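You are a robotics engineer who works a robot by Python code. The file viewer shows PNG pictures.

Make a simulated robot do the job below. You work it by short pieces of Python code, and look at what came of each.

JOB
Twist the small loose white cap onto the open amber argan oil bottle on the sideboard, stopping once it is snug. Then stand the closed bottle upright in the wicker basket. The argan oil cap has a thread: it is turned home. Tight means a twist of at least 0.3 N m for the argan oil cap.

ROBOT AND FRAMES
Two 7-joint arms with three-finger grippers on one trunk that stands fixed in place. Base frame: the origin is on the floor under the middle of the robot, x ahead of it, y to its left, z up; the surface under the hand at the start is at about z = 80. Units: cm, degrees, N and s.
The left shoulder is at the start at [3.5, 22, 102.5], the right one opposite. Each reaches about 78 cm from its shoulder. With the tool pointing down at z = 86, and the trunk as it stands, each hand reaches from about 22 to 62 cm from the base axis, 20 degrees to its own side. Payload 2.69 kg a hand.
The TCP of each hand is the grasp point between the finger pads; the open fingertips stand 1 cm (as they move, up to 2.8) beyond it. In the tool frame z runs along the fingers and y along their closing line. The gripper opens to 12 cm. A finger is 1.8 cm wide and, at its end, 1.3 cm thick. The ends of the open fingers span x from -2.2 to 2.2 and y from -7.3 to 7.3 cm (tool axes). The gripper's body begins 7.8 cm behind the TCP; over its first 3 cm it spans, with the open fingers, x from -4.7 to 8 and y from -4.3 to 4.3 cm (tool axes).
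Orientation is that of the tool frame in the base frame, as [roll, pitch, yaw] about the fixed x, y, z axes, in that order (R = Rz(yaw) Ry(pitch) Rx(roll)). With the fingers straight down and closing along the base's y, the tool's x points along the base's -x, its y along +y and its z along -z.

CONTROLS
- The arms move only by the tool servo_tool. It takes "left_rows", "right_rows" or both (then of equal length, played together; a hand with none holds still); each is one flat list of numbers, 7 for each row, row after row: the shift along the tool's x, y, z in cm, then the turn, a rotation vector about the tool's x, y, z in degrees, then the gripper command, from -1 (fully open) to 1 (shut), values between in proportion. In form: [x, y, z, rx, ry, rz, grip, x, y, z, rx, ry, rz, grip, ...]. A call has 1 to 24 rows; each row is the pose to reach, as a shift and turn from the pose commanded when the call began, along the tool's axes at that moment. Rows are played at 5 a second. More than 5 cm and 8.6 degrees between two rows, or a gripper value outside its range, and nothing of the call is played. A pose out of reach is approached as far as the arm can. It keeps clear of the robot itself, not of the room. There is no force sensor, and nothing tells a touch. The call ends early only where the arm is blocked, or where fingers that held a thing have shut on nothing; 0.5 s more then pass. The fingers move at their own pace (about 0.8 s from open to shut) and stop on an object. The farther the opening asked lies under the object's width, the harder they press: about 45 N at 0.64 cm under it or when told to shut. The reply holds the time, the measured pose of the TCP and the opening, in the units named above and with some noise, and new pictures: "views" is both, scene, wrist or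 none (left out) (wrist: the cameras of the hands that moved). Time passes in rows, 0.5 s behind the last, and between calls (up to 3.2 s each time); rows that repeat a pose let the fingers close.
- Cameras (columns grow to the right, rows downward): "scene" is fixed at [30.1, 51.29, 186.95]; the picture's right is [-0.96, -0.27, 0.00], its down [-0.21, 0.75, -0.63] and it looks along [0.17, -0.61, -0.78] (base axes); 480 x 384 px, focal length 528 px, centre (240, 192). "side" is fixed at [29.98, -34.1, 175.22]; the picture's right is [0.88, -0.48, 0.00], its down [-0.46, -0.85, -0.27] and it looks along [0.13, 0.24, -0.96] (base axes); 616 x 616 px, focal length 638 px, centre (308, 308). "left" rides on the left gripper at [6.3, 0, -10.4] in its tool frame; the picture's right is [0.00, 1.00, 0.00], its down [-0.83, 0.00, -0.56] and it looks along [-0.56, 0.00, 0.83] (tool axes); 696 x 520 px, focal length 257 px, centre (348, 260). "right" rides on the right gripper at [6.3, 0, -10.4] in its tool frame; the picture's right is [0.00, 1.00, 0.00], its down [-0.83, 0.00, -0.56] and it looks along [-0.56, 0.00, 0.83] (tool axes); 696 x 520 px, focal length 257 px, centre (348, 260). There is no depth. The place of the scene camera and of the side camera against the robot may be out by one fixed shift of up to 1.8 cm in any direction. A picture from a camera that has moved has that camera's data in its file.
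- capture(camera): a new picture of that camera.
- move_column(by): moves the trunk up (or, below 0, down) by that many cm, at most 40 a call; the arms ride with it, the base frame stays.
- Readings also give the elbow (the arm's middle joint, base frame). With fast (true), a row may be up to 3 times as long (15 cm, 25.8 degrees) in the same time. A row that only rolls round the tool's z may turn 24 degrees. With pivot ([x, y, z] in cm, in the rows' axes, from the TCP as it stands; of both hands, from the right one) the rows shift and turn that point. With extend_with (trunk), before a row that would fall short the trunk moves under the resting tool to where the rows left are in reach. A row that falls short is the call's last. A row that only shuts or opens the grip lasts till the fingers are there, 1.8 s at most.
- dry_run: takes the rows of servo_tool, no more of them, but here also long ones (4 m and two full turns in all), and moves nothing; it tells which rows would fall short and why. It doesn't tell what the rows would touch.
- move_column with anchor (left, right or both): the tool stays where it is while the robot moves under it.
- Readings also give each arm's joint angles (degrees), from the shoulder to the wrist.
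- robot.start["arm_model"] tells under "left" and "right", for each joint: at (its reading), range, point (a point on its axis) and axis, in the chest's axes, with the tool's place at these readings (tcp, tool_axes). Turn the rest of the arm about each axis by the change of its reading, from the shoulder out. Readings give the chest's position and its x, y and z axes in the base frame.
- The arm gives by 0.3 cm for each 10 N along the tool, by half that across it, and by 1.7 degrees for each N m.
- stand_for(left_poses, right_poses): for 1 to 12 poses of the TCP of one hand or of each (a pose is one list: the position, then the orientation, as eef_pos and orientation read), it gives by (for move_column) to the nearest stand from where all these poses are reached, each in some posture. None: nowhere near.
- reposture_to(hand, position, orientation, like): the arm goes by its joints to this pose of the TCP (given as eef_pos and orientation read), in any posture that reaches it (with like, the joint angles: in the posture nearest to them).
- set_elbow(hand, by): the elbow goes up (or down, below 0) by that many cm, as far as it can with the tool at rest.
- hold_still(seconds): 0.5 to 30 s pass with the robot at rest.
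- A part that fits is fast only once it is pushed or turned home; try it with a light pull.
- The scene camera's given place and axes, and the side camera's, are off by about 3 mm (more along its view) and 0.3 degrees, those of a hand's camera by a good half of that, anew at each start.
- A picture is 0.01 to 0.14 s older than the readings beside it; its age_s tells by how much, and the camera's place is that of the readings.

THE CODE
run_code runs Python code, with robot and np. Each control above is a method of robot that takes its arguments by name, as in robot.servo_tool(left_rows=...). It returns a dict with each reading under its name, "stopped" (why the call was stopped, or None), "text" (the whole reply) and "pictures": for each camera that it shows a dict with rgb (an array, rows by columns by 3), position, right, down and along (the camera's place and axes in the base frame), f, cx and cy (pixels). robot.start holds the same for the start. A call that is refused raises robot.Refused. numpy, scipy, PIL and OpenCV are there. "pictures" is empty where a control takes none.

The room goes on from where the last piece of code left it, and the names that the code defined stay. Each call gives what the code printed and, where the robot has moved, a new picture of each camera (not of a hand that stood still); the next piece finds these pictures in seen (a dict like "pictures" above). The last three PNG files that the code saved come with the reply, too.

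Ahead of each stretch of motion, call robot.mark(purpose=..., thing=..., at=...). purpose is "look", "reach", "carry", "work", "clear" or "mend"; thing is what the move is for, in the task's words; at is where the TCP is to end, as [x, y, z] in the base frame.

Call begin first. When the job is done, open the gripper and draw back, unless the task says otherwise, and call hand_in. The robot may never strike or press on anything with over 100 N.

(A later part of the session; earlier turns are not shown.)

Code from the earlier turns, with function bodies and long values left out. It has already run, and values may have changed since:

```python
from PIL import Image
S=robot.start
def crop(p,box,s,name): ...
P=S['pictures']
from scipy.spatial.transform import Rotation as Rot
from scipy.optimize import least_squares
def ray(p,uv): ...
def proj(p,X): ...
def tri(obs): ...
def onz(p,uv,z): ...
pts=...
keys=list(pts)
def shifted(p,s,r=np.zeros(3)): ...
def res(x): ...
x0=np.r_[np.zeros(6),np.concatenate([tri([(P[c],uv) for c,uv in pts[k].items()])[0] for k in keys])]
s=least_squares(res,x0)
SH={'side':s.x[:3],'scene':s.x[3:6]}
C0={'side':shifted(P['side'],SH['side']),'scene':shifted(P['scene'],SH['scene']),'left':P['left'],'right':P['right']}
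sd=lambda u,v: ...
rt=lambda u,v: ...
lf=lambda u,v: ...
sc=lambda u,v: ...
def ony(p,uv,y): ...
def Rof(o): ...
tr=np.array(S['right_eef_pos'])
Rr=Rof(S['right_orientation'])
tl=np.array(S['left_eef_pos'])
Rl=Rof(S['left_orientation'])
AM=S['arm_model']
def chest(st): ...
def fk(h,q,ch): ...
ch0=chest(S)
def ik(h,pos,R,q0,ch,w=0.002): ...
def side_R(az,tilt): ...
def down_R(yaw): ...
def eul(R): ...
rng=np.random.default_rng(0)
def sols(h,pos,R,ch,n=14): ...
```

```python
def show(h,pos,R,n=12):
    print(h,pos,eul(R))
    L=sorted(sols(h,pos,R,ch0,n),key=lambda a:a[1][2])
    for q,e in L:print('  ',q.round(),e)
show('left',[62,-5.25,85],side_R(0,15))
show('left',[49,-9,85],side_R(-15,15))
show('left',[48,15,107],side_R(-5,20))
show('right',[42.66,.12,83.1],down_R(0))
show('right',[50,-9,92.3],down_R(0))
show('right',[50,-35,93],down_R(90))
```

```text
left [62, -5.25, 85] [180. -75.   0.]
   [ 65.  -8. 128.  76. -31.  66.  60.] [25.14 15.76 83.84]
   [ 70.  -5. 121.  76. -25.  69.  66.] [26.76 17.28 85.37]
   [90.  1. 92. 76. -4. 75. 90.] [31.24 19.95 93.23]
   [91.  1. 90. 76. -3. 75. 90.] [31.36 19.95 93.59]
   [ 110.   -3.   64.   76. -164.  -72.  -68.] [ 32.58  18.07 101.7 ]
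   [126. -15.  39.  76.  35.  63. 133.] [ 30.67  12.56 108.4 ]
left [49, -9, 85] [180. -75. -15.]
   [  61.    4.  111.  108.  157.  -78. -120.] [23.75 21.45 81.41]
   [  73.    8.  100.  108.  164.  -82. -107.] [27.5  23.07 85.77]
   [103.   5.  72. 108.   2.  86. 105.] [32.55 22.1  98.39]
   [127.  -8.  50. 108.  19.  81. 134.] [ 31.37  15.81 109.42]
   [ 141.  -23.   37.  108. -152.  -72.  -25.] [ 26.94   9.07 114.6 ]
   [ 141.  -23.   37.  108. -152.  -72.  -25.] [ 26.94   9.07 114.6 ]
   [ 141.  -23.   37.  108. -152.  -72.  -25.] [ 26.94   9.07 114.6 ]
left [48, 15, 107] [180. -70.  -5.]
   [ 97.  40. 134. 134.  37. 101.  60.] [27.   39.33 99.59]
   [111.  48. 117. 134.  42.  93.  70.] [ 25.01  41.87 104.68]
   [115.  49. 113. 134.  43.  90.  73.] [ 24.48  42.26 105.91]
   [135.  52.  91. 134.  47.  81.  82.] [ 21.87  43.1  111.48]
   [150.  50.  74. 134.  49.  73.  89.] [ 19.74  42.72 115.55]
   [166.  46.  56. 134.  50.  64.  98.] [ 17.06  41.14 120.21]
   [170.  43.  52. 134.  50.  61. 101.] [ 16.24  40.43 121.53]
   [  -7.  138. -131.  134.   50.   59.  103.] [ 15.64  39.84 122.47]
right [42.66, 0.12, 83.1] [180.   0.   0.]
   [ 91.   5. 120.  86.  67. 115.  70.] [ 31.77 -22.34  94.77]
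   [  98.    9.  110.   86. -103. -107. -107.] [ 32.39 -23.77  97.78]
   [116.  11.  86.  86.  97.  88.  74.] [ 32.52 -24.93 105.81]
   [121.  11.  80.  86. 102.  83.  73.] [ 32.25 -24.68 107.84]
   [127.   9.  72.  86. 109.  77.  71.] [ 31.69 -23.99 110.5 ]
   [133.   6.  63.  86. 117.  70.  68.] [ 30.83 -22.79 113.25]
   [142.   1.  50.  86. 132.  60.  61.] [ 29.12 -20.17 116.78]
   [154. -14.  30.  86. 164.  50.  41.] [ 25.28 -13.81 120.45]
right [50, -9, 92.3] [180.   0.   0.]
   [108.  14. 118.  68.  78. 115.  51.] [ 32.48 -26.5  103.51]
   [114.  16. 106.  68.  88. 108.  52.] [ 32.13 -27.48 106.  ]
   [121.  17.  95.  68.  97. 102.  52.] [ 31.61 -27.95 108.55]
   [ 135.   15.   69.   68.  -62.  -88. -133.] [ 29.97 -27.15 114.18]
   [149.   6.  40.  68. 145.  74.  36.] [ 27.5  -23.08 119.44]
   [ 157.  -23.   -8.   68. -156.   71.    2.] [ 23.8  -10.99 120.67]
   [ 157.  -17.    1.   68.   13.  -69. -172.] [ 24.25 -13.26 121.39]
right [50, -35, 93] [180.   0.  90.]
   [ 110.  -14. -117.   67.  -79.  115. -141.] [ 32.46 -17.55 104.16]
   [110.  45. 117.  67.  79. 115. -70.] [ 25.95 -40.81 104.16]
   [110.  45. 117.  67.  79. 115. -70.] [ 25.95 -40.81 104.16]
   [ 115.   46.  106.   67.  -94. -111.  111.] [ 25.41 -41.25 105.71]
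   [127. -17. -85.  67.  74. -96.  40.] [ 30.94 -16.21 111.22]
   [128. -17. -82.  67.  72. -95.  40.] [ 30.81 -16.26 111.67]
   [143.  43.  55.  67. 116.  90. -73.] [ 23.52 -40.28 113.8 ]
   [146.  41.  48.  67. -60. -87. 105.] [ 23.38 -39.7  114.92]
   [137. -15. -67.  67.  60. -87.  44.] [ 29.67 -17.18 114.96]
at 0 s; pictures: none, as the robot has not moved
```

```python
qL0=np.array(S['left_joint angles']);qR0=np.array(S['right_joint angles'])
for pos,az,t,seed in(([50,16,106],-15,20,[135,35,70,125,20,60,90]),([52,15,104],-20,20,[120,35,80,120,20,60,80]),([48,17,104],-25,25,[135,35,70,125,20,60,90]),([52,14,108],-20,20,[150,35,50,125,40,60,90])):
    q,e=ik('left',np.array(pos,float),side_R(az,t),np.array(seed,float),ch0)
    print(pos,az,t,q.round(),e)
    for s_ in np.linspace(0,1,9):
        p,R,ps=fk('left',qL0+(q-qL0)*s_,ch0)
        print('   ',p.round(1),R[:,2],'wrist',ps[5].round(1),'elbow',ps[3].round(1))
```

```text
[50, 16, 106] -15 20 [147.  59.  72. 131.  48.  56.  77.] 0.000999356807696854
    [ 33.7   7.1 113. ] [ 0. -0. -1.] wrist [ 33.7   7.1 135.1] elbow [ 18.6  28.1 127. ]
    [ 33.4   1.  112.1] [-0.06 -0.38 -0.92] wrist [ 34.6   9.3 132.4] elbow [ 19.4  30.6 125.7]
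    [ 33.3  -3.9 114. ] [-0.08 -0.7  -0.71] wrist [ 35.1  11.4 129.7] elbow [ 20.   33.1 124.1]
    [ 34.8  -6.5 117.5] [-0.02 -0.9  -0.43] wrist [ 35.3  13.4 126.9] elbow [ 20.4  35.5 122.5]
    [ 38.2  -6.2 120.7] [ 0.15 -0.98 -0.16] wrist [ 35.   15.3 124.1] elbow [ 20.4  37.8 120.6]
    [ 43.   -3.2 121.7] [ 0.4  -0.92  0.02] wrist [ 34.3  17.  121.3] elbow [ 20.2  40.  118.7]
    [ 47.7   2.1 119.3] [ 0.66 -0.75  0.03] wrist [ 33.2  18.6 118.6] elbow [ 19.7  42.  116.7]
    [ 50.5   8.7 113.7] [ 0.85 -0.51 -0.1 ] wrist [ 31.8  20.1 116. ] elbow [ 18.9  43.8 114.7]
    [ 50.  16. 106.] [ 0.91 -0.24 -0.34] wrist [ 30.   21.4 113.5] elbow [ 17.9  45.5 112.7]
[52, 15, 104] -20 20 [131.  60.  85. 127.  46.  52.  68.] 0.0009817727608929505
    [ 33.7   7.1 113. ] [ 0. -0. -1.] wrist [ 33.7   7.1 135.1] elbow [ 18.6  28.1 127. ]
    [ 33.4   0.7 111.8] [-0.08 -0.39 -0.92] wrist [ 35.2   9.3 132. ] elbow [ 20.2  30.6 125.1]
    [ 33.3  -4.3 113.7] [-0.13 -0.71 -0.69] wrist [ 36.2  11.4 128.9] elbow [ 21.4  33.2 123. ]
    [ 34.9  -6.9 117.3] [-0.08 -0.92 -0.39] wrist [ 36.7  13.4 125.8] elbow [ 22.2  35.6 120.7]
    [ 38.7  -6.5 120.4] [ 0.09 -0.99 -0.1 ] wrist [ 36.8  15.3 122.7] elbow [ 22.6  37.9 118.3]
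    [ 43.9  -3.4 121.2] [ 0.35 -0.94  0.07] wrist [ 36.3  17.2 119.6] elbow [ 22.5  40.1 115.8]
    [ 49.1   1.7 118.5] [ 0.62 -0.78  0.08] wrist [ 35.5  19.  116.8] elbow [ 22.   42.1 113.3]
    [ 52.3   8.1 112.3] [ 0.82 -0.57 -0.08] wrist [ 34.2  20.6 114. ] elbow [ 21.   44.  110.9]
    [ 52.  15. 104.] [ 0.88 -0.32 -0.34] wrist [ 32.5  22.1 111.5] elbow [ 19.7  45.7 108.7]
[48, 17, 104] -25 25 [147.  67.  73. 131.  63.  46.  56.] 0.0020891125817948325
    [ 33.7   7.1 113. ] [ 0. -0. -1.] wrist [ 33.7   7.1 135.1] elbow [ 18.6  28.1 127. ]
    [ 32.7   1.5 112.4] [-0.09 -0.39 -0.92] wrist [ 34.8  10.1 132.6] elbow [ 19.4  31.1 125.5]
    [ 32.3  -2.9 114.9] [-0.14 -0.72 -0.68] wrist [ 35.4  12.9 130. ] elbow [ 19.8  34.1 123.8]
    [ 33.7  -4.8 118.9] [-0.08 -0.92 -0.37] wrist [ 35.6  15.6 127.2] elbow [ 19.9  36.9 121.8]
    [ 37.3  -3.8 122.3] [ 0.09 -0.99 -0.09] wrist [ 35.3  18.  124.3] elbow [ 19.7  39.6 119.6]
    [ 42.4  -0.3 123. ] [ 0.36 -0.93  0.07] wrist [ 34.5  20.2 121.4] elbow [ 19.1  42.  117.4]
    [ 47.1   5.  119.9] [ 0.62 -0.78  0.06] wrist [ 33.4  22.2 118.6] elbow [ 18.1  44.2 115. ]
    [ 49.5  11.1 113. ] [ 0.8  -0.58 -0.13] wrist [ 31.8  24.  115.9] elbow [ 16.7  46.2 112.6]
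    [ 48.  17. 104.] [ 0.82 -0.38 -0.42] wrist [ 29.9  25.4 113.3] elbow [ 15.   47.8 110.3]
[52, 14, 108] -20 20 [162.  51.  55. 123.  53.  41.  78.] 0.0009199501341931928
    [ 33.7   7.1 113. ] [ 0. -0. -1.] wrist [ 33.7   7.1 135.1] elbow [ 18.6  28.1 127. ]
    [ 33.4   1.8 112.2] [-0.05 -0.34 -0.94] wrist [ 34.5   9.2 132.9] elbow [ 18.8  30.2 126.2]
    [ 33.5  -2.8 113.7] [-0.07 -0.63 -0.77] wrist [ 35.   11.2 130.7] elbow [ 18.9  32.2 125.4]
    [ 35.1  -5.5 116.6] [-0.01 -0.85 -0.53] wrist [ 35.3  13.2 128.3] elbow [ 18.9  34.3 124.4]
    [ 38.4  -5.9 119.5] [ 0.14 -0.95 -0.29] wrist [ 35.4  15.  125.8] elbow [ 18.8  36.2 123.2]
    [ 43.1  -3.6 120.8] [ 0.36 -0.93 -0.11] wrist [ 35.1  16.8 123.2] elbow [ 18.5  38.1 122. ]
    [ 47.9   0.9 119.4] [ 0.61 -0.79 -0.06] wrist [ 34.5  18.4 120.6] elbow [ 18.1  39.9 120.7]
    [ 51.4   7.1 114.9] [ 0.8  -0.58 -0.14] wrist [ 33.7  19.8 118. ] elbow [ 17.7  41.6 119.3]
    [ 52.  14. 108.] [ 0.88 -0.32 -0.34] wrist [ 32.5  21.1 115.5] elbow [ 17.1  43.1 117.8]
at 0 s; pictures: none, as the robot has not moved
```

```python
for z in (125,130,133,136,139):
    c=onz(C0['scene'],(148,24),z); r=25*((c-C0['scene']['position'])@C0['scene']['along'])/527.5
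    cen=c+r*np.array([0.27,-0.963,0]); cen2=onz(C0['side'],(613,78),z)+r*np.array([.88,-.476,0])
    print(z,cen,cen2,r)
from scipy.spatial.transform import Slerp
from scipy.interpolate import PchipInterpolator
CMD={'left':(np.array(S['left_eef_pos']),Rof(S['left_orientation'])),'right':(np.array(S['right_eef_pos']),Rof(S['right_orientation']))}
G=lambda gap:float(np.clip(1-gap/6,-1,1))
def rows(h,poses):
    p0,R0=CMD[h];out=[]
    for p,R,g in poses:
        out+=list(R0.T@(np.array(p)-p0))+list(np.degrees(Rot.from_matrix(R0.T@R).as_rotvec()))+[g]
    return [float(v) for v in out]
def ease(n): 
    t=np.arange(1,n+1)/n; return 0.5*t+0.5*(3*t*t-2*t**3)
qL1,_=ik('left',np.array([52,15,104.]),side_R(-20,20),np.array([120,35,80,120,20,60,80.]),ch0)
pl=[]
for s_ in np.arange(1,25)/24:
    p,R,_=fk('left',qL0+(qL1-qL0)*s_,ch0)
    pl.append((CMD['left'][0]+(np.array([52,15,104.])-CMD['left'][0])*s_,R,G(12-5.8*s_)))
print([round(np.degrees(Rot.from_matrix(a[1].T@b[1]).magnitude()),1) for a,b in zip(pl,pl[1:])])
try: print(robot.dry_run(left_rows=rows('left',pl))['text'])
except Exception as e: print(e)
pr=[(CMD['right'][0]+(np.array([42.66,-2,93])-CMD['right'][0])*s_,down_R(180+175*s_),G(12-7*s_)) for s_ in np.arange(1,25)/24]
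d=robot.dry_run(right_rows=rows('right',pr));print(d)
```

```text
125 [ 72.34 -38.33 125.  ] [ 74.45 -19.27 125.  ] 5.01361124322456
130 [ 68.72 -31.04 130.  ] [ 69.95 -20.9  130.  ] 4.603198592532711
133 [ 66.55 -26.66 133.  ] [ 67.25 -21.89 133.  ] 4.356951002117602
136 [ 64.38 -22.28 136.  ] [ 64.55 -22.87 136.  ] 4.110703411702493
139 [ 62.21 -17.91 139.  ] [ 61.85 -23.85 139.  ] 3.864455821287384
[np.float64(7.8), np.float64(7.8), np.float64(7.9), np.float64(7.9), np.float64(7.9), np.float64(7.9), np.float64(8.0), np.float64(8.0), np.float64(8.0), np.float64(8.0), np.float64(8.0), np.float64(8.0), np.float64(8.0), np.float64(8.0), np.float64(8.0), np.float64(8.0), np.float64(8.0), np.float64(8.0), np.float64(8.0), np.float64(8.0), np.float64(8.0), np.float64(7.9), np.float64(7.9)]
every row is in reach
{'stopped': None, 'text': 'every row is in reach', 'every row is in reach': '', 'pictures': {}}
at 0 s; pictures: scene, side
```

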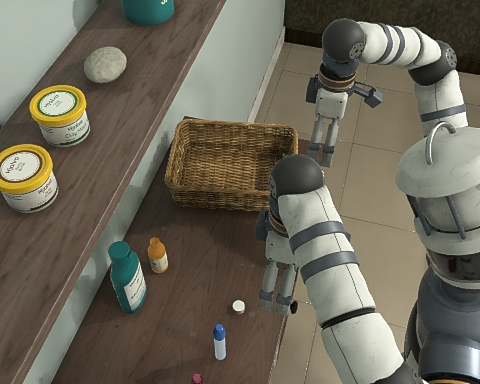

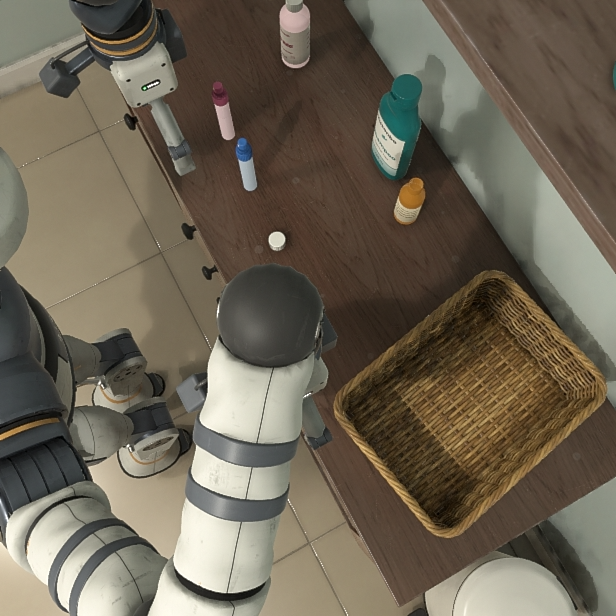

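```python
stageL=np.array([51,16,104.])
qL1,_=ik('left',stageL,side_R(-15,20),np.array([120,35,80,120,20,60,80.]),ch0)
print(qL1)
def Lpose(s_):
    _,R,_=fk('left',qL0+(qL1-qL0)*s_,ch0)
    return (CMD['left'][0]+(stageL-CMD['left'][0])*s_,R,G(12-5.8*s_))
pl=[Lpose(s_) for s_ in np.arange(1,13)/12]+[([52,-2,100],side_R(0,15),0),([55,-5.25,88],side_R(0,15),0),([62,-5.25,85],side_R(0,15),0),([49,-9,85],side_R(-20,15),0)]
print(robot.dry_run(left_rows=rows('left',pl))['text'])
pr=[([37,-12,103],down_R(270),0),([42.66,.12,90],down_R(0),0),([42.66,.12,83.1],down_R(0),0),([46,-14,101],down_R(30),0),([50,-9,92.3],down_R(30),0)]+[([50,-9,92.3],down_R(30-a),0) for a in(90,180,270,300,320,330)]+[([50,-9,105],down_R(60),0),([50,-34,105],down_R(90),0),([50,-34,93],down_R(90),0)]
print(robot.dry_run(right_rows=rows('right',pr))['text'])
print(robot.dry_run(right_rows=rows('right',pr),left_rows=rows('left',[Lpose(.5)]+[Lpose(1)]*(len(pr)-1)))['text'])
```

```text
[131.16  59.65  85.66 130.12  43.76  59.71  72.62]
every row is in reach
right hand would fall short: row 2, 3, 4 (row 2: the arm would meet the robot's body; short by 2.4 cm and 36.0 degrees; another posture of the arm reaches the last pose; with extend_with the robot looks for a place from which the rows are in reach)
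right hand would fall short: row 2, 3, 4 (row 2: the arm would meet the robot's body; short by 2.5 cm and 36.0 degrees; another posture of the arm reaches the last pose; with extend_with the robot looks for a place from which the rows are in reach)
at 0 s; pictures: scene, side
```

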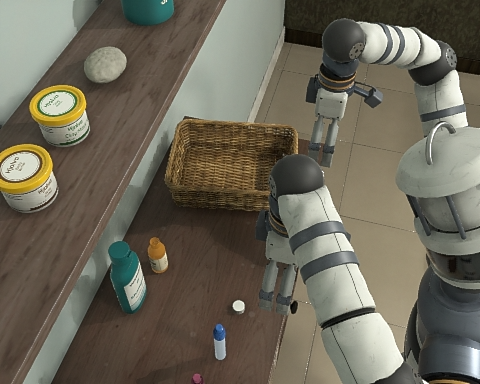

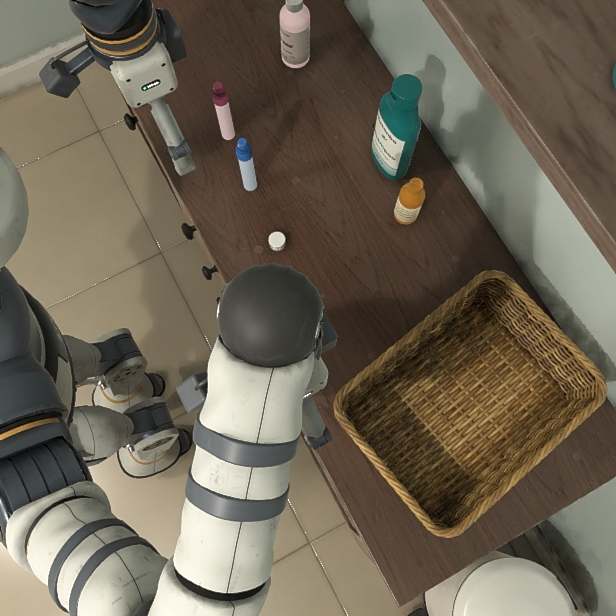

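```python
for y in(0.12,-2,-4,-7):
    pr=[([37,-12,103],down_R(270),0),([42.66,y,90],down_R(355),0),([42.66,y,83.1],down_R(355),0),([46,-14,101],down_R(30),0),([50,-9,92.3],down_R(30),0)]+[([50,-9,92.3],down_R(30-a),0) for a in(90,180,270,300,320,330)]+[([50,-9,105],down_R(60),0),([50,-34,105],down_R(90),0),([50,-34,93],down_R(90),0)]
    print(y,robot.dry_run(right_rows=rows('right',pr))['text'])
pr=[([37,-12,103],down_R(270),0),([42.66,-3,88],down_R(355),0),([42.66,0.12,86],down_R(355),0),([42.66,.12,83.1],down_R(355),0)]
print(robot.dry_run(right_rows=rows('right',pr))['text'])
def bez(ps,t):
    ps=[np.array(p,float) for p in ps]
    while len(ps)>1: ps=[a+(b-a)*t for a,b in zip(ps,ps[1:])]
    return ps[0]
ts=np.arange(1,25)/24
pr=[(bez([CMD['right'][0],[37,-17,108],[42.66,-1,99],[42.66,.12,89]],t),down_R(180+179*t),G(12-7*t)) for t in ts]
pl=[Lpose(t) for t in ts]
print(robot.dry_run(right_rows=rows('right',pr),left_rows=rows('left',pl))['text'])
```

```text
0.12 every row is in reach
-2 every row is in reach
-4 every row is in reach
-7 every row is in reach
every row is in reach
every row is in reach
at 0 s; pictures: scene, side
```

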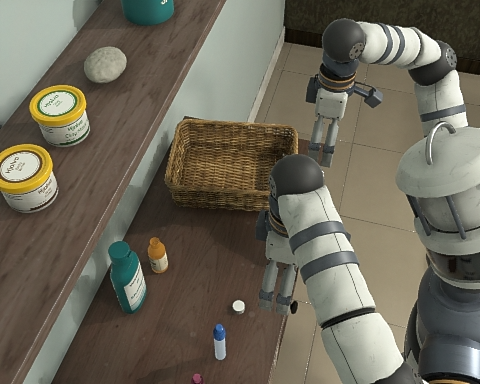

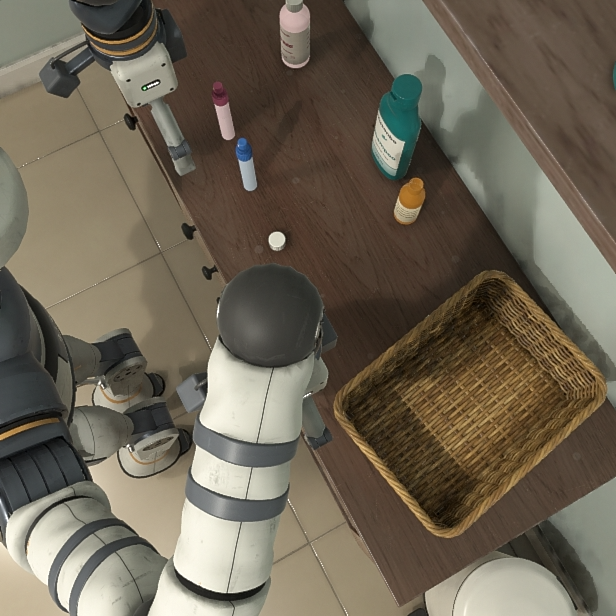

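```python
def spheres(p,R,g):
    w=(1-g)*3
    L=[([0,0,-22],4),([0,0,-16],4),([0,0,-10.5],4.5),([7.5,0,-11.5],2.4),([-3,0,-9.5],2.5),([-3,0,-13],2.5)]
    for x in(-1.3,1.3): L+=[([x,w+.7,1.7],1.2),([x,w+1.2,-1.8],1.4),([x,(w+3.7)/2,-5],1.3)]
    L+=[([0,-w-.7,1.7],1.2),([0,-w-1.2,-1.8],1.4),([0,-(w+3.7)/2,-5],1.3)]
    return np.array([np.array(p)+R@np.array(c) for c,_ in L]),np.array([r for _,r in L])
def gapS(a,b): return (np.linalg.norm(a[0][:,None]-b[0][None],axis=2)-a[1][:,None]-b[1][None]).min()
def col(x,y,z1,r): 
    zs=np.arange(81,z1-r+.5,.5);return np.array([[x,y,z] for z in zs]),np.full(len(zs),r)
def cat(*a): return np.vstack([x[0] for x in a]),np.concatenate([x[1] for x in a])
BK=np.array([[66.3,-21.2,90],[70.5,-43,90],[41,-48.7,90],[36.8,-27,90]])
rim=np.array([BK[i]+(BK[(i+1)%4]-BK[i])*t for i in range(4) for t in np.linspace(0,1,30)])
OB={'blue':col(43.44,11.04,93.7,1.2),'pink':col(44.46,20.84,93.8,1.2),'shampoo':cat(col(65.25,4.2,101.5,2.3),col(65.25,2.6,97,2.2),col(65.25,5.8,97,2.2)),'basket':(rim,np.full(len(rim),.8))}
def clear(poses): return {k:round(float(min(gapS(spheres(*p),o) for p in poses)),1) for k,o in OB.items()}
print([round(float(gapS(spheres(*a),spheres(*b))),1) for a,b in zip(pl,pr)])
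print(clear(pl),clear(pr))
print(np.array(rows('left',pl)).reshape(-1,7)[-4:],np.array(rows('right',pr)).reshape(-1,7)[-2:])
q=qL0
for p,R,g in pl[1::2]:
    q,e=ik('left',p,R,q,ch0,w=.01);print(q.round(),round(e,2),fk('left',q,ch0)[2][[3,5]].round().tolist())
```

```text
[14.3, 14.1, 13.9, 14.1, 14.5, 15.1, 15.4, 14.8, 14.4, 14.1, 14.0, 14.1, 12.5, 10.9, 9.4, 8.4, 7.8, 7.1, 6.7, 6.8, 7.2, 7.2, 7.4, 8.0]
{'blue': 8.1, 'pink': 6.5, 'shampoo': 12.6, 'basket': 33.1} {'blue': 4.7, 'pink': 14.5, 'shampoo': 11.0, 'basket': 15.0}
[[ -15.23    7.85    7.74  104.07   22.28 -109.08   -0.15]
 [ -15.95    8.22    8.11  102.32   19.79 -118.5    -0.11]
 [ -16.68    8.6     8.48   99.63   16.61 -127.79   -0.07]
 [ -17.4     8.97    8.85   96.     12.69 -136.84   -0.03]] [[ -10.16   24.48   22.42   -0.      0.   -171.54    0.12]
 [ -10.19   24.7    23.66   -0.     -0.   -179.      0.17]]
[165.  27.  71.  84. -31. -94.  55.] 0.01 [[20.0, 33.0, 124.0], [36.0, 14.0, 133.0]]
[159.  37.  72.  87. -27. -86.  53.] 0.01 [[20.0, 37.0, 121.0], [39.0, 20.0, 130.0]]
[153.  46.  72.  90. -22. -77.  51.] 0.01 [[20.0, 41.0, 117.0], [41.0, 25.0, 126.0]]
[147.  53.  73.  94. -15. -68.  49.] 0.01 [[20.0, 44.0, 114.0], [41.0, 29.0, 121.0]]
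[141.  60.  73.  99.  -8. -58.  47.] 0.01 [[18.0, 46.0, 111.0], [41.0, 32.0, 115.0]]
[135.  66.  73. 105.   1. -46.  46.] 0.01 [[17.0, 48.0, 108.0], [40.0, 33.0, 110.0]]
[129.  71.  75. 113.  10. -33.  44.] 0.01 [[15.0, 49.0, 106.0], [37.0, 33.0, 107.0]]
[122.  75.  81. 120.  22. -17.  40.] 0.03 [[14.0, 49.0, 104.0], [35.0, 32.0, 105.0]]
[101.  76. 103. 128.  21.   3.  50.] 0.08 [[13.0, 50.0, 102.0], [32.0, 30.0, 105.0]]
[102.  74. 106. 133.  23.  24.  59.] 0.02 [[15.0, 49.0, 102.0], [30.0, 28.0, 106.0]]
[108.  68. 105. 134.  33.  46.  62.] 0.01 [[17.0, 48.0, 103.0], [30.0, 25.0, 108.0]]
[114.  59. 105. 130.  44.  66.  65.] 0.01 [[21.0, 46.0, 105.0], [31.0, 21.0, 112.0]]
at 0 s; pictures: none, as the robot has not moved
```

```python
LOG=[]
def go(left=None,right=None,views=None,quiet=False):
    kw={}
    if left is not None: kw['left_rows']=rows('left',left)
    if right is not None: kw['right_rows']=rows('right',right)
    if views: kw['views']=views
    r=robot.servo_tool(**kw)
    for h,ps in(('left',left),('right',right)):
        if ps is not None: CMD[h]=(np.array(ps[-1][0],float),ps[-1][1])
    LOG.append(r)
    if not quiet or r['stopped']: print(r['text'])
    err(r)
    return r
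def err(r):
    for h in('left','right'):
        if h+'_eef_pos' in r: print(h,'err',np.array(r[h+'_eef_pos'])-CMD[h][0],np.degrees(Rot.from_matrix(Rof(r[h+'_orientation'])@CMD[h][1].T).as_rotvec()),'gap',r[h+'_finger_gap'])
robot.mark(purpose='reach',thing='small loose white cap',at=[42.66,0.12,89])
r=go(left=pl,right=pr)
```

```text
time: 5.3
left_eef_pos: [51.08, 16.15, 104.12]
left_orientation: [-179.9, -70.2, -15.2]
left_finger_gap: 6.25
left_joint angles: [109.0, 58.2, 111.4, 129.8, 43.9, 67.8, 62.1]
left_elbow: [20.9, 45.6, 103.48]
right_eef_pos: [42.59, 0.16, 88.89]
right_orientation: [179.9, 0.0, -1.0]
right_finger_gap: 4.98
right_joint angles: [123.3, 10.6, 87.6, 83.2, -76.4, -91.8, -106.6]
right_elbow: [31.88, -24.62, 109.31]
left joints allow a turn about the tool's z of: [270.0, -120.0]
right joints allow a turn about the tool's z of: [320.0, -60.0]
trunk travel left (down, up): [-39.1, 4.7]
chest position: [1.69, 0.03, 103.27]
chest axes: [[0.9438, -0.0001, -0.3305], [0.0, 1.0, -0.0002], [0.3305, 0.0001, 0.9438]]
left err [0.08 0.15 0.12] [-0.02 -0.2  -0.11] gap 6.25
right err [-0.07  0.04 -0.11] [-0.1  0.   0. ] gap 4.98
at 5 s; pictures: scene, right, left, side
```

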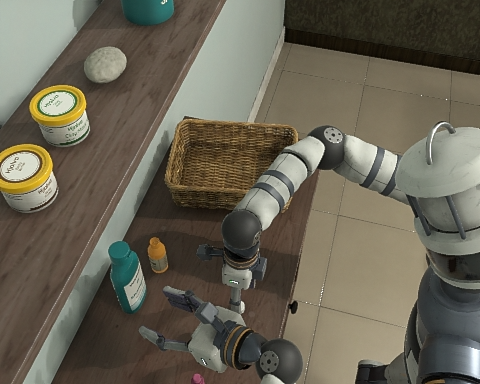

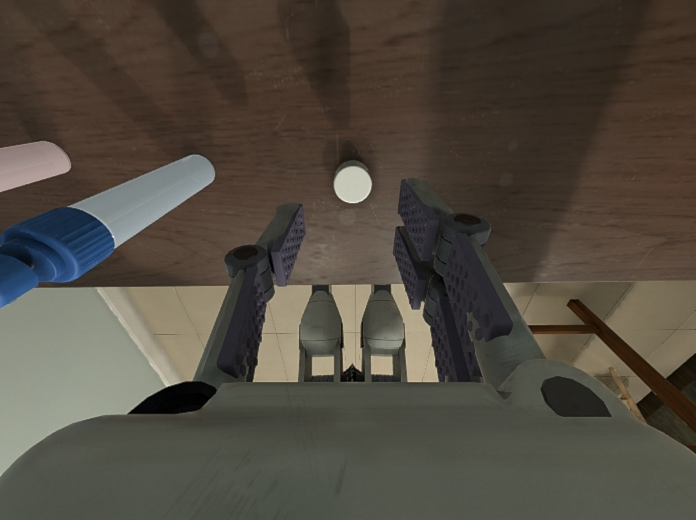

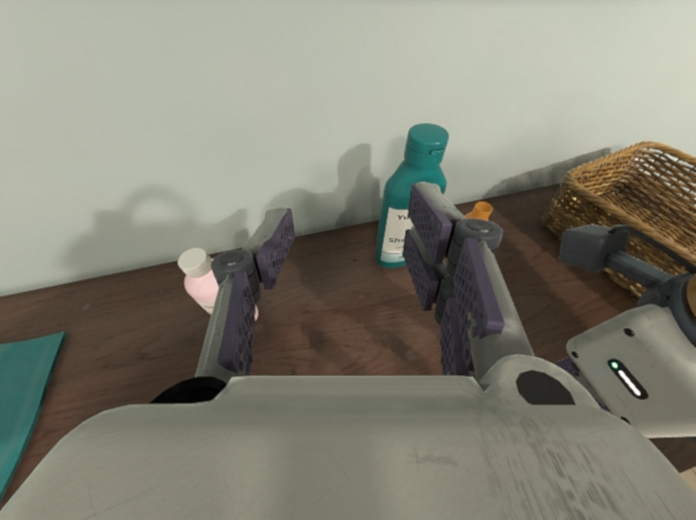

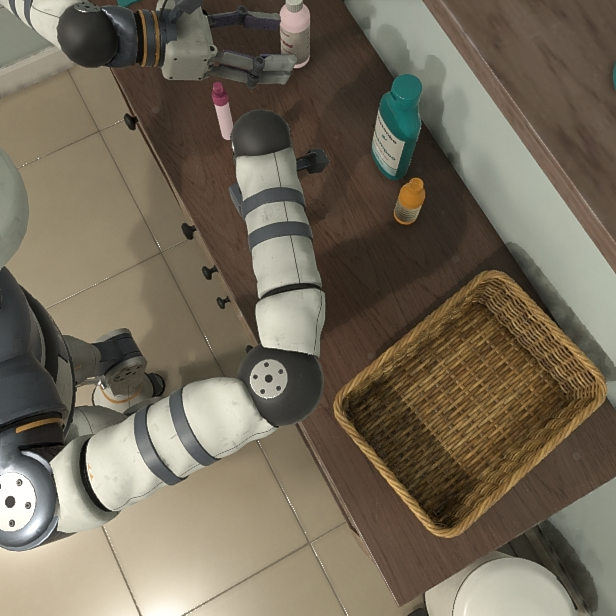

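```python
P1=dict(seen)
crop(P1['right'],(255,140,445,320),6,'a.png')
crop(P1['left'],(250,110,520,330),4,'b.png')
crop(P1['side'],(150,0,320,110),7,'c.png')
for h in('left','right'):
    p=P1[h];t,R=CMD[h];print(h,R.T@(p['position']-t),R.T@p['right'],R.T@p['down'],R.T@p['along'])
print((proj(P1['right'],[42.66,.12,81.69])-[255,140])*6,(proj(P1['right'],[39.6,.56,80.14])-[255,140])*6,proj(P1['right'],[50.37,8.33,80.14]))
```

```text
left [  6.29  -0.26 -10.65] [-0.01  1.   -0.  ] [-0.83 -0.01 -0.56] [-0.56 -0.    0.83]
right [  6.1   -0.01 -10.33] [0.01 1.   0.  ] [-0.83  0.01 -0.56] [-0.56  0.    0.83]
[557.91 314.58] [528.41 495.6 ] [206.95  56.87]
at 5 s; pictures: a.png, b.png, c.png
```

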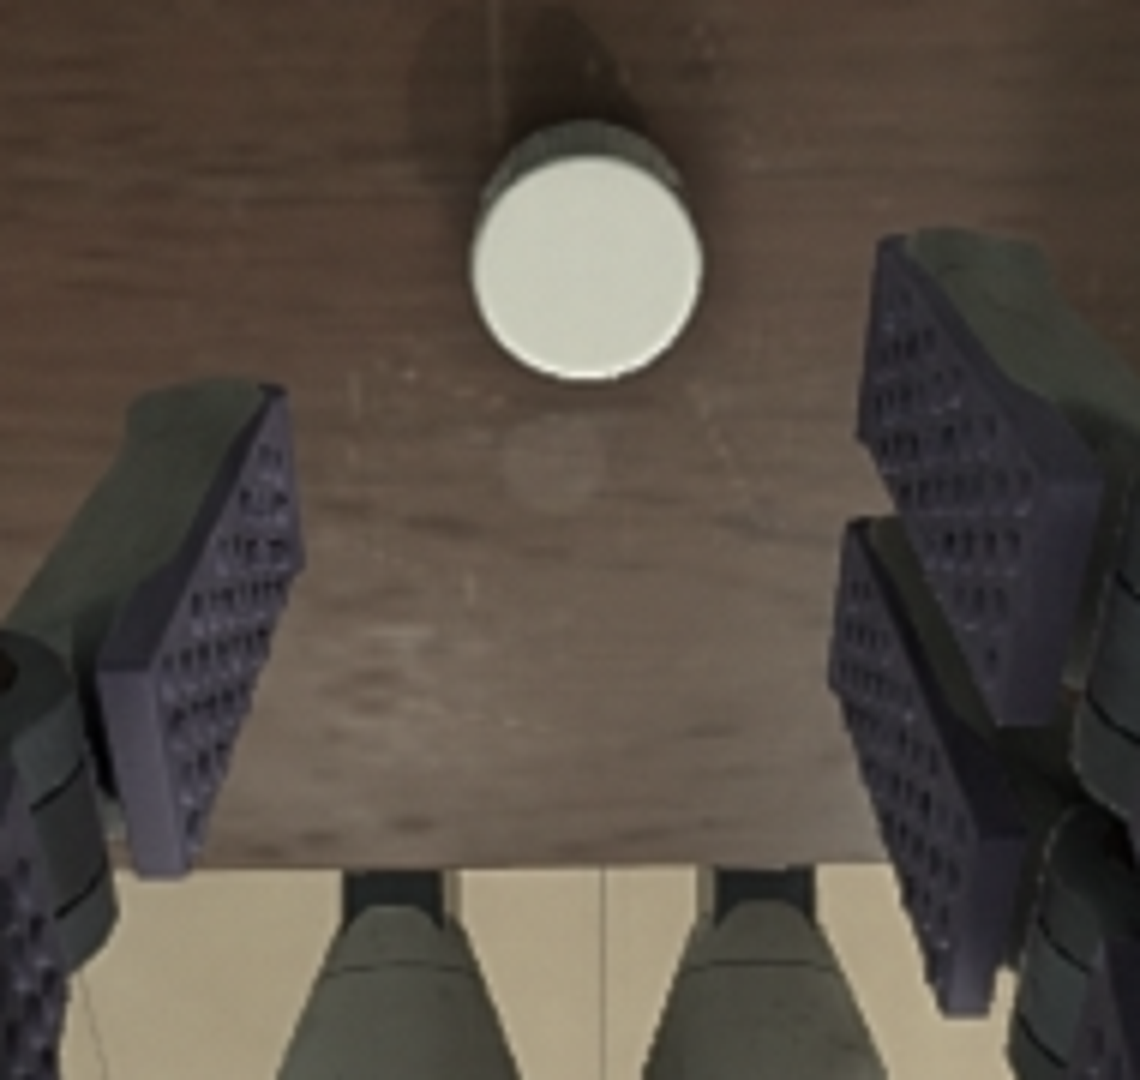

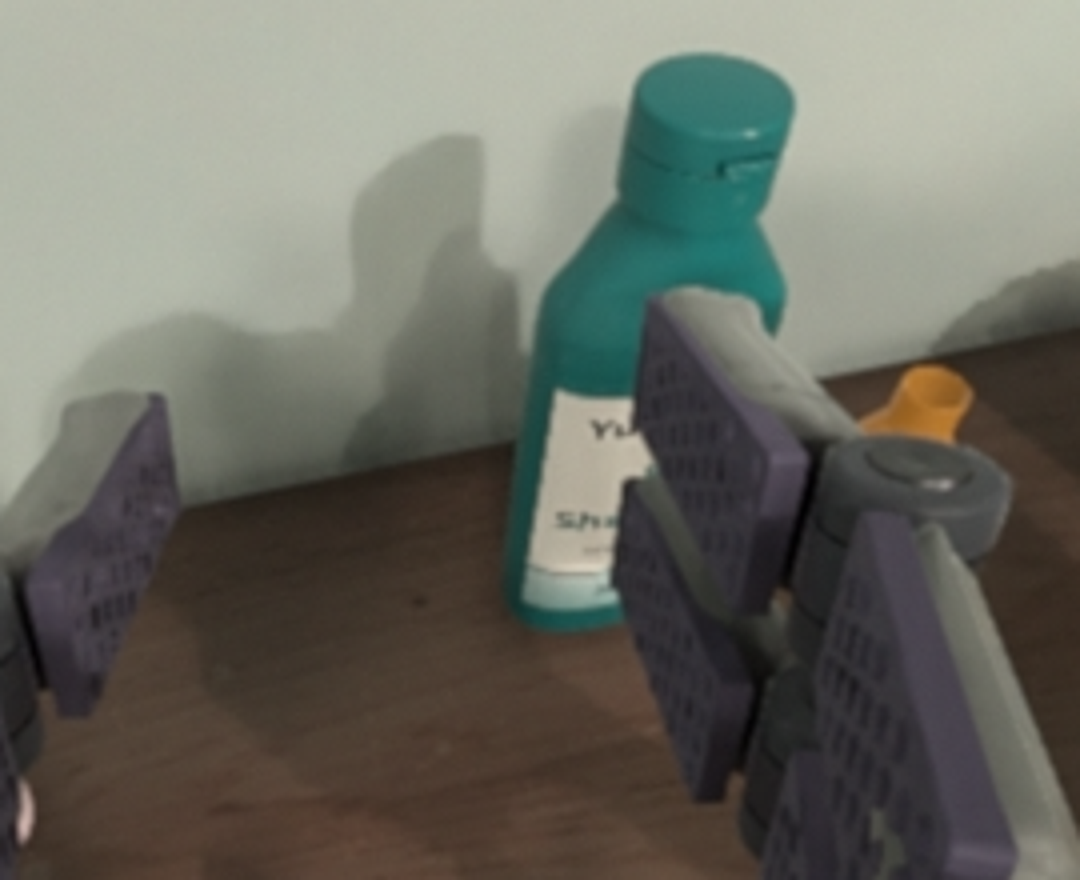

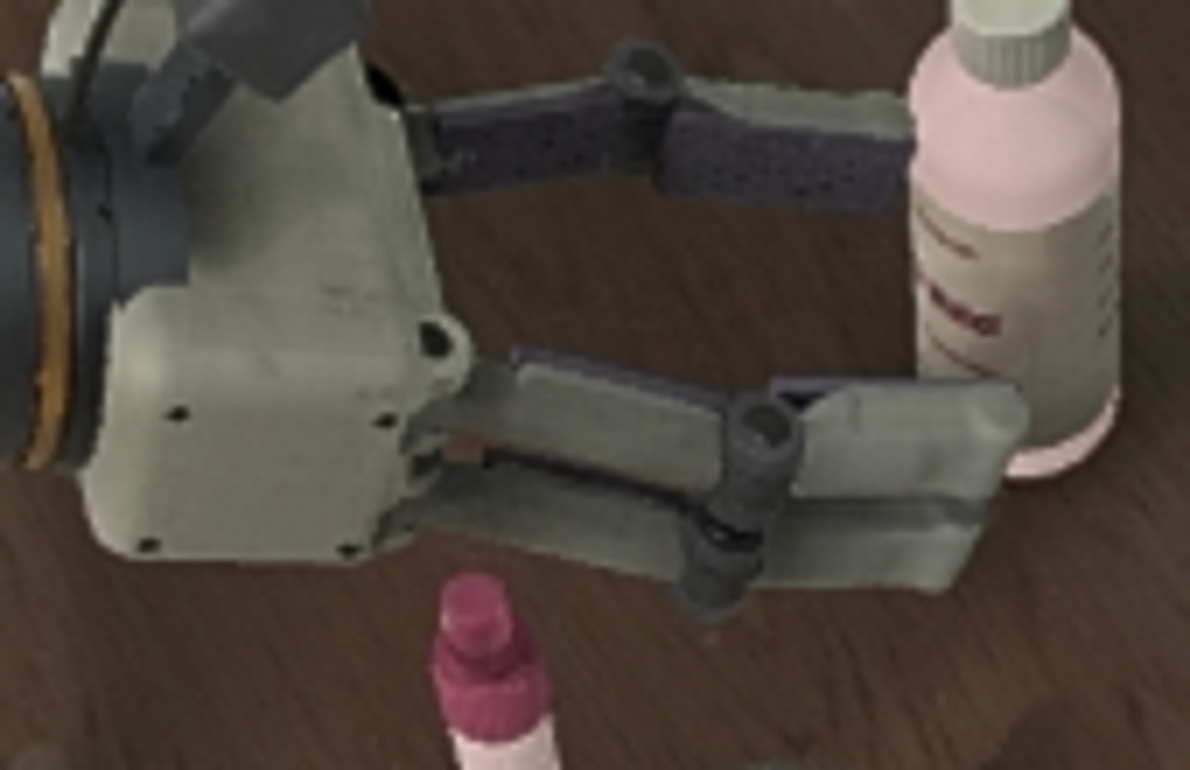

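```python
crop(P['right'],(450,170,610,360),6,'a.png')
crop(P['left'],(450,170,610,360),6,'b.png')
im=np.asarray(P1['right']['rgb']).astype(float)[10:300,150:560]; im=np.clip((im-25)*3,0,255).astype(np.uint8)
Image.fromarray(im).resize((410*3,290*3),Image.BICUBIC).save('c.png')
```

```text
at 5 s; pictures: a.png, b.png, c.png
```

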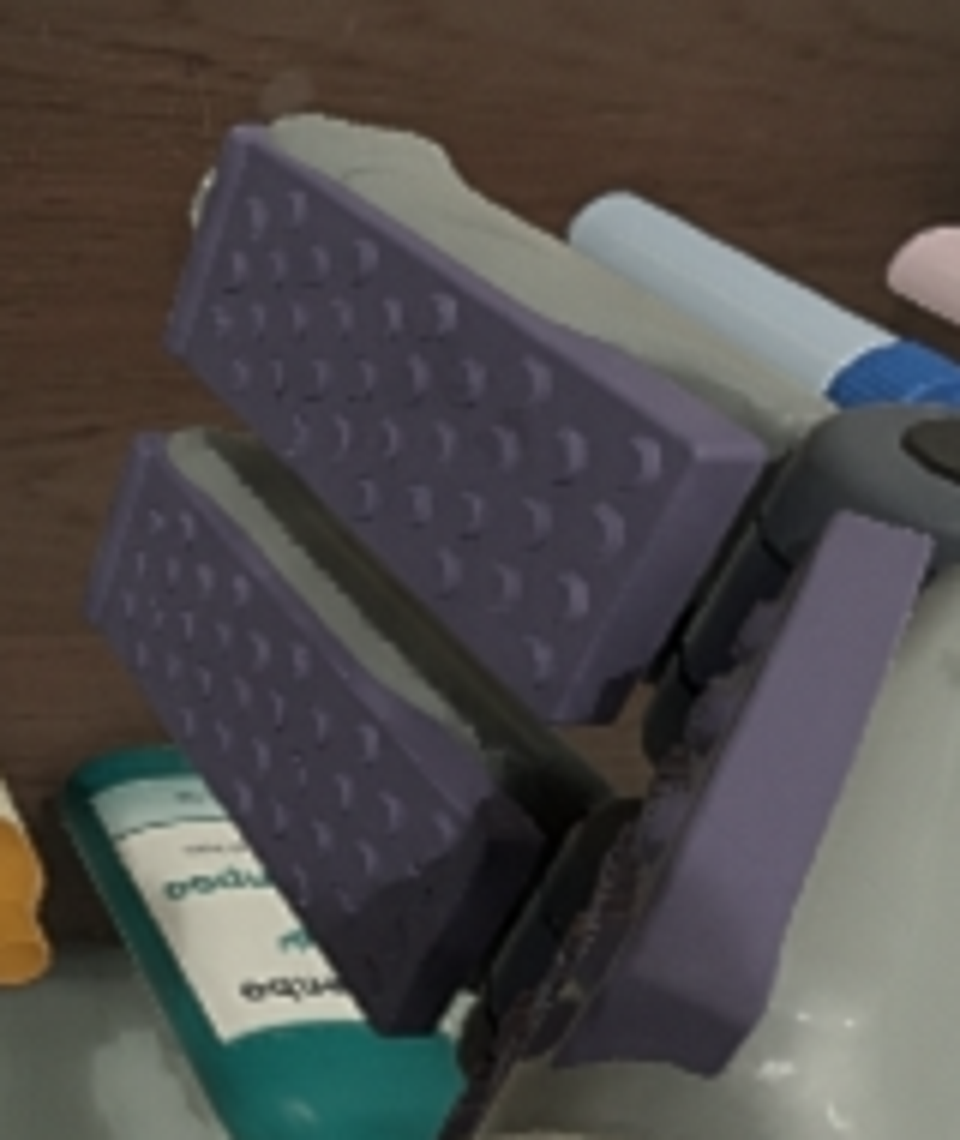

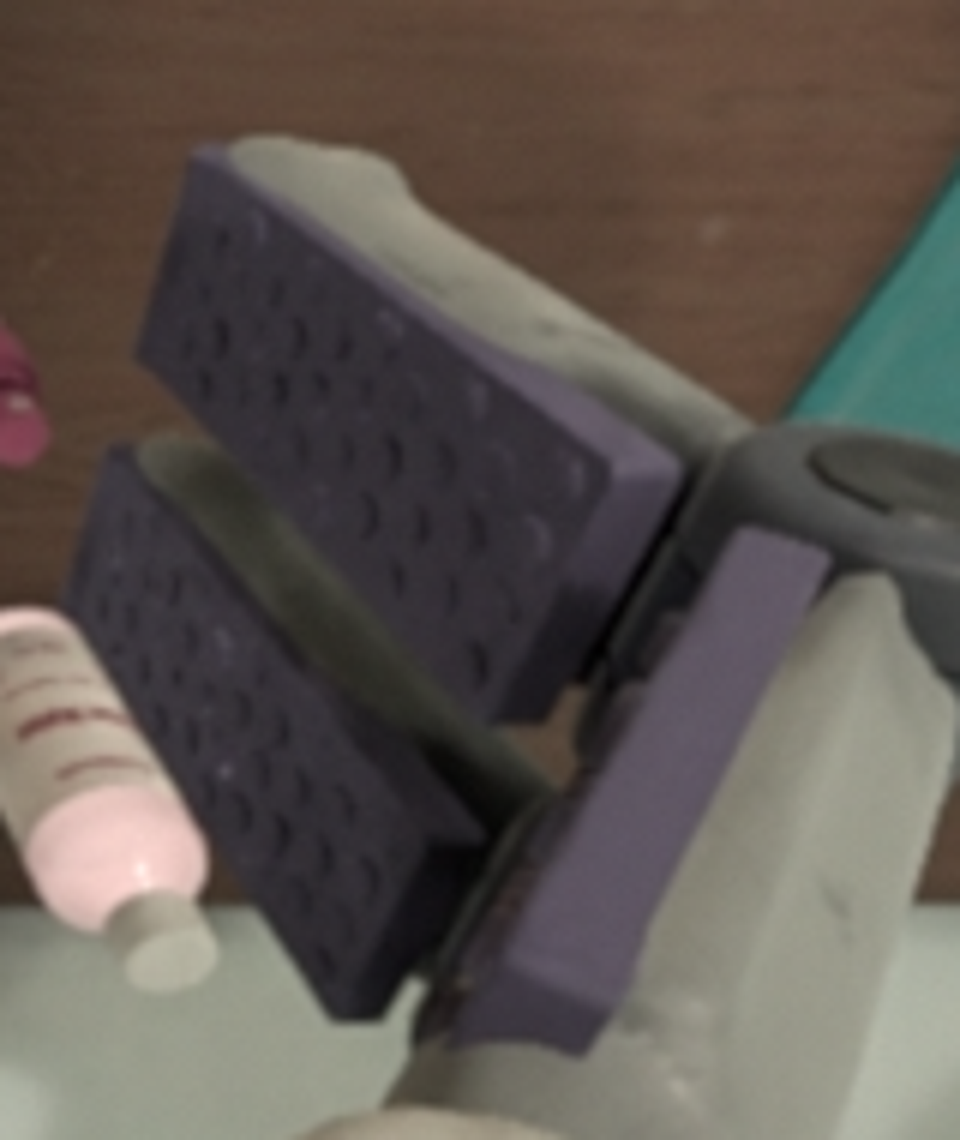

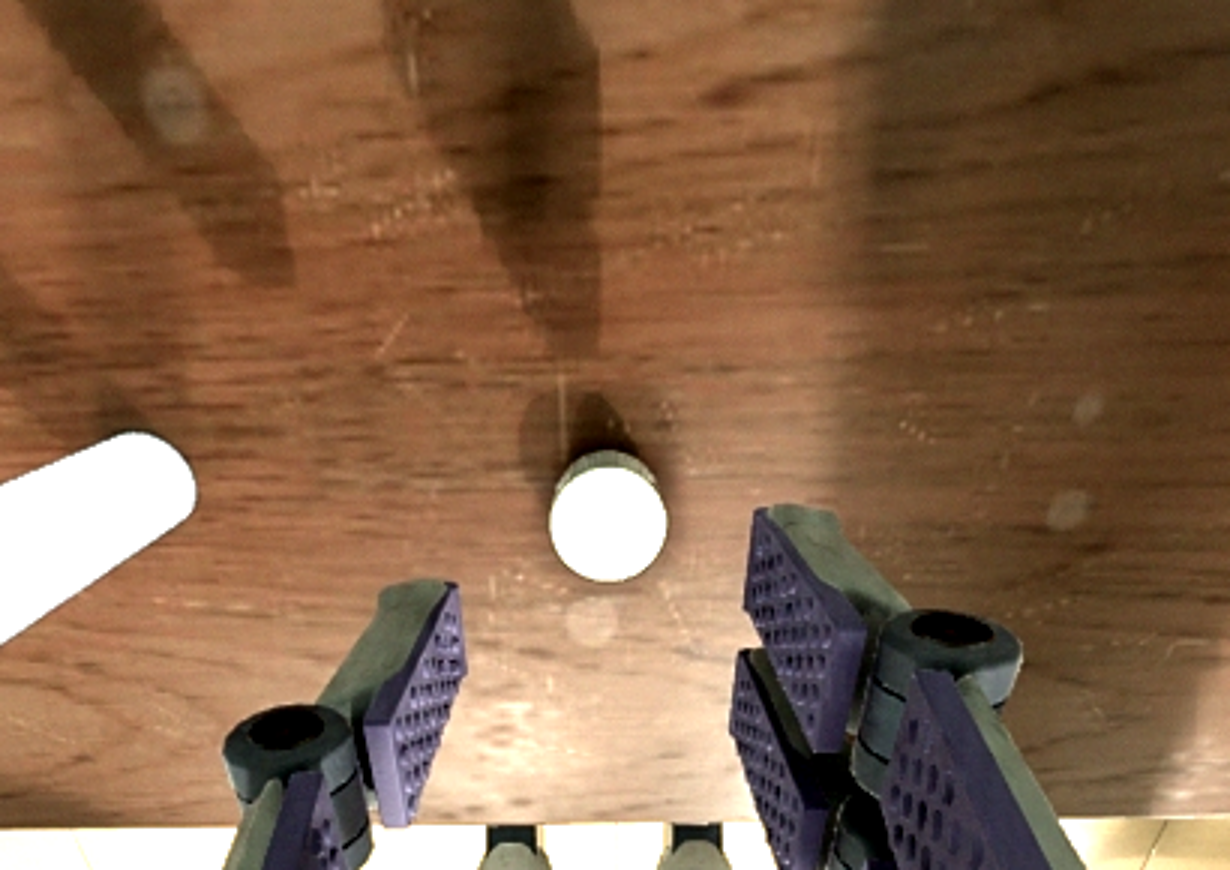

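```python
c=robot.capture(camera='right');print(c.keys(),c['text'])
for i in range(5):
    p=robot.capture(camera='right')['pictures']['right'];print(p['position'],np.round(p['right'],4).tolist(),np.round(p['along'],4).tolist())
def T(st,h): return np.array(st[h+'_eef_pos']),Rof(st[h+'_orientation'])
NOM=dict(position=np.array([6.3,0,-10.4]),right=np.array([0,1.,0]),down=np.array([-.831,0,-.5563]),along=np.array([-.5563,0,.831]),f=257.,cx=348.,cy=260.)
def world(m,t,R):
    q=dict(m);q['position']=t+R@m['position']
    for k in('right','down','along'):q[k]=R@m[k]
    return q
cv=lambda o,s,L:[(o[0]+u/s,o[1]+v/s) for u,v in L]
# order: thumb tip+,tip-,base+,base-; f1 ...; f2 ...
pads=[('right',12.,0,cv((150,130),4,[(290,350),(324,485),(35,603),(108,752)])+cv((450,170),6,[(234,130),(167,345),(695,455),(555,724),(137,436),(86,612),(488,838),(382,1035)])),
('right',4.98,1,cv((255,140),6,[(287,388),(305,560),(155,672),(190,875),(878,240),(857,435),(1045,485),(997,725),(846,522),(829,682),(980,838),(945,1015)])),
('left',12.,0,cv((0,130),4,[(904,366),(938,490),(668,612),(738,750)])+cv((450,170),6,[(193,152),(135,355),(614,475),(488,727),(107,448),(60,612),(428,845),(335,1021)])),
('left',6.25,2,cv((250,110),4,[(165,395),(181,505),(52,582),(90,715),(648,300),(633,425),(772,457),(735,612),(626,482),(613,582),(724,688),(696,800)]))]
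TP={'L0':('left',)+T(S,'left'),'R0':('right',)+T(S,'right'),'L1':('left',)+T(r,'left'),'R1':('right',)+T(r,'right')}
OBS={k:{{'left':'L0','right':'R0'}.get(c,c):uv for c,uv in v.items()} for k,v in pts.items()}
OBS['cap']['R1']=(255+587/6,140+268/6);OBS['spot1']['R1']=(255+553/6,140+463/6);OBS['spot2']['R1']=(150+174/3,10+105/3)
OBS['mouth']['L1']=(250+936/4,110+387/4);OBS['spot1']['R0']=(450+288/6,170+97/6)
OBS['spot3']={'R1':(150+1068/3,10+510/3),'R0':(424,214)}
del OBS['spot3']
OBS['sham']={'side':(406.8,86.5),'scene':(100+114/6,220+178/6),'L1':(250+714/4,110+96/4)}
K=list(OBS)
def cams(x):
    M={'left':shifted(NOM,x[0:3],x[3:6]),'right':shifted(NOM,x[6:9],x[9:12])}
    C={'side':shifted(P['side'],x[12:15],x[15:18]),'scene':shifted(P['scene'],x[18:21],x[21:24])}
    for k,(h,t,R) in TP.items():C[k]=world(M[h],t,R)
    return M,C
def res(x):
    M,C=cams(x);ext=x[24:27];Lp,hw,fc,dy=x[27:31];r=[]
    for h,g,i,uv in pads:
        X=[[xc+s*hw,sy*(g/2+dy),z] for xc,sy in((0,-1),(fc,1),(-fc,1)) for z in(ext[i],ext[i]-Lp) for s in(1,-1)]
        r+=list((proj(M[h],X)-uv).ravel()/0.7)
    for i,k in enumerate(K):
        for c,uv in OBS[k].items(): r+=list((proj(C[c],x[31+3*i:34+3*i])-uv)/(0.9 if c=='R1' else 0.5))
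    r+=list(x[0:3]/.2)+list(x[3:6]/.4)+list(x[6:9]/.2)+list(x[9:12]/.4)+list(x[12:15]/1.2)+list(x[15:18]/.3)+list(x[18:21]/1.2)+list(x[21:24]/.3)
    r+=[(ext[0]-1)/.1,dy/.05,(x[31+3*3+2]-x[31+3*4+2])/.02]
    return np.array(r)
x0=np.r_[np.zeros(24),1,2.7,2.6,3.8,.9,1.3,0,s.x[6:],65.25,4.2,100.6]
B=least_squares(res,x0);print(B.x[:24].reshape(-1,6),B.x[24:31],dict(zip(K,B.x[31:].reshape(-1,3))),np.sqrt(np.mean(B.fun**2)),np.abs(B.fun).max())
M,C=cams(B.x)
print('cap dia',np.linalg.norm(onz(C['R1'],(255+472/6,140+268/6),B.x[36])-onz(C['R1'],(255+703/6,140+268/6),B.x[36])))
print([onz(C['R1'],(255+587/6,140+v/6),z) for v,z in((154,B.x[36]),(381,B.x[36]),(119,80))])
```

```text
dict_keys(['stopped', 'text', 'taken', 'pictures']) taken
[48.76  0.02 99.33] [-0.0113, -0.9999, -0.0017] [-0.5564, 0.0077, -0.8309]
[48.76  0.02 99.33] [-0.0113, -0.9999, -0.0017] [-0.5564, 0.0077, -0.8309]
[48.76  0.02 99.33] [-0.0113, -0.9999, -0.0017] [-0.5564, 0.0077, -0.8309]
[48.76  0.02 99.33] [-0.0113, -0.9999, -0.0017] [-0.5564, 0.0077, -0.8309]
[48.76  0.02 99.33] [-0.0113, -0.9999, -0.0017] [-0.5564, 0.0077, -0.8309]
[[-0.07 -0.08 -0.25  0.04 -0.01  0.18]
 [-0.47 -0.16  0.01 -0.01  0.63 -0.09]
 [-0.63 -1.21 -0.46 -0.02 -0.04  0.01]
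 [-1.24 -0.48 -0.52  0.06  0.18 -0.14]] [0.82 2.58 2.45 4.78 0.84 1.29 0.12] {'mouth': array([63.45, -5.44, 90.54]), 'cap': array([43.  , -0.03, 81.4 ]), 'blue': array([43.78, 10.98, 93.54]), 'spot1': array([39.89,  0.45, 79.94]), 'spot2': array([50.8 ,  8.28, 79.93]), 'sham': array([ 65.77,   4.01, 100.42])} 1.2638466387655802 4.8024882613812485
cap dia 2.6854090306627585
[array([44.29, -0.05, 81.4 ]), array([41.64, -0.04, 81.4 ]), array([44.36, -0.08, 80.  ])]
at 5 s; pictures: none, as the robot has not moved
```

```python
def line(h,p1,R1=None,n=4,g=0,g0=None):
    p0,R0=CMD[h];R1=R0 if R1 is None else R1;p1=np.array(p1,float);g0=g if g0 is None else g0
    rv=Rot.from_matrix(R1@R0.T).as_rotvec()
    return [(p0+(p1-p0)*t,Rot.from_rotvec(rv*t).as_matrix()@R0,g0+(g-g0)*t) for t in ease(n)]
robot.mark(purpose='reach',thing='small loose white cap',at=[42.95,-0.03,83.1])
r=go(right=line('right',[42.95,-0.03,83.1],n=5,g=G(5)))
```

```text
time: 6.8
left_eef_pos: [51.1, 16.11, 104.11]
left_orientation: [-179.7, -70.1, -15.5]
left_finger_gap: 6.25
left_joint angles: [108.9, 58.2, 111.4, 129.9, 43.8, 67.7, 62.1]
left_elbow: [20.87, 45.24, 103.27]
right_eef_pos: [42.97, 0.04, 83.03]
right_orientation: [-179.9, -0.1, -1.2]
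right_finger_gap: 4.98
right_joint angles: [117.7, 11.2, 83.8, 85.0, -81.4, -86.1, -105.8]
right_elbow: [32.55, -24.84, 106.43]
right joints allow a turn about the tool's z of: [320.0, -60.0]
trunk travel left (down, up): [-39.1, 4.7]
chest position: [1.72, 0.01, 103.27]
chest axes: [[0.9437, 0.0, -0.3309], [0.0, 1.0, 0.0], [0.3309, 0.0, 0.9437]]
left err [0.1  0.11 0.11] [ 0.07 -0.12 -0.22] gap 6.25
right err [ 0.02  0.07 -0.07] [ 0.1 -0.1 -0.2] gap 4.98
at 7 s; pictures: scene, right, side
```

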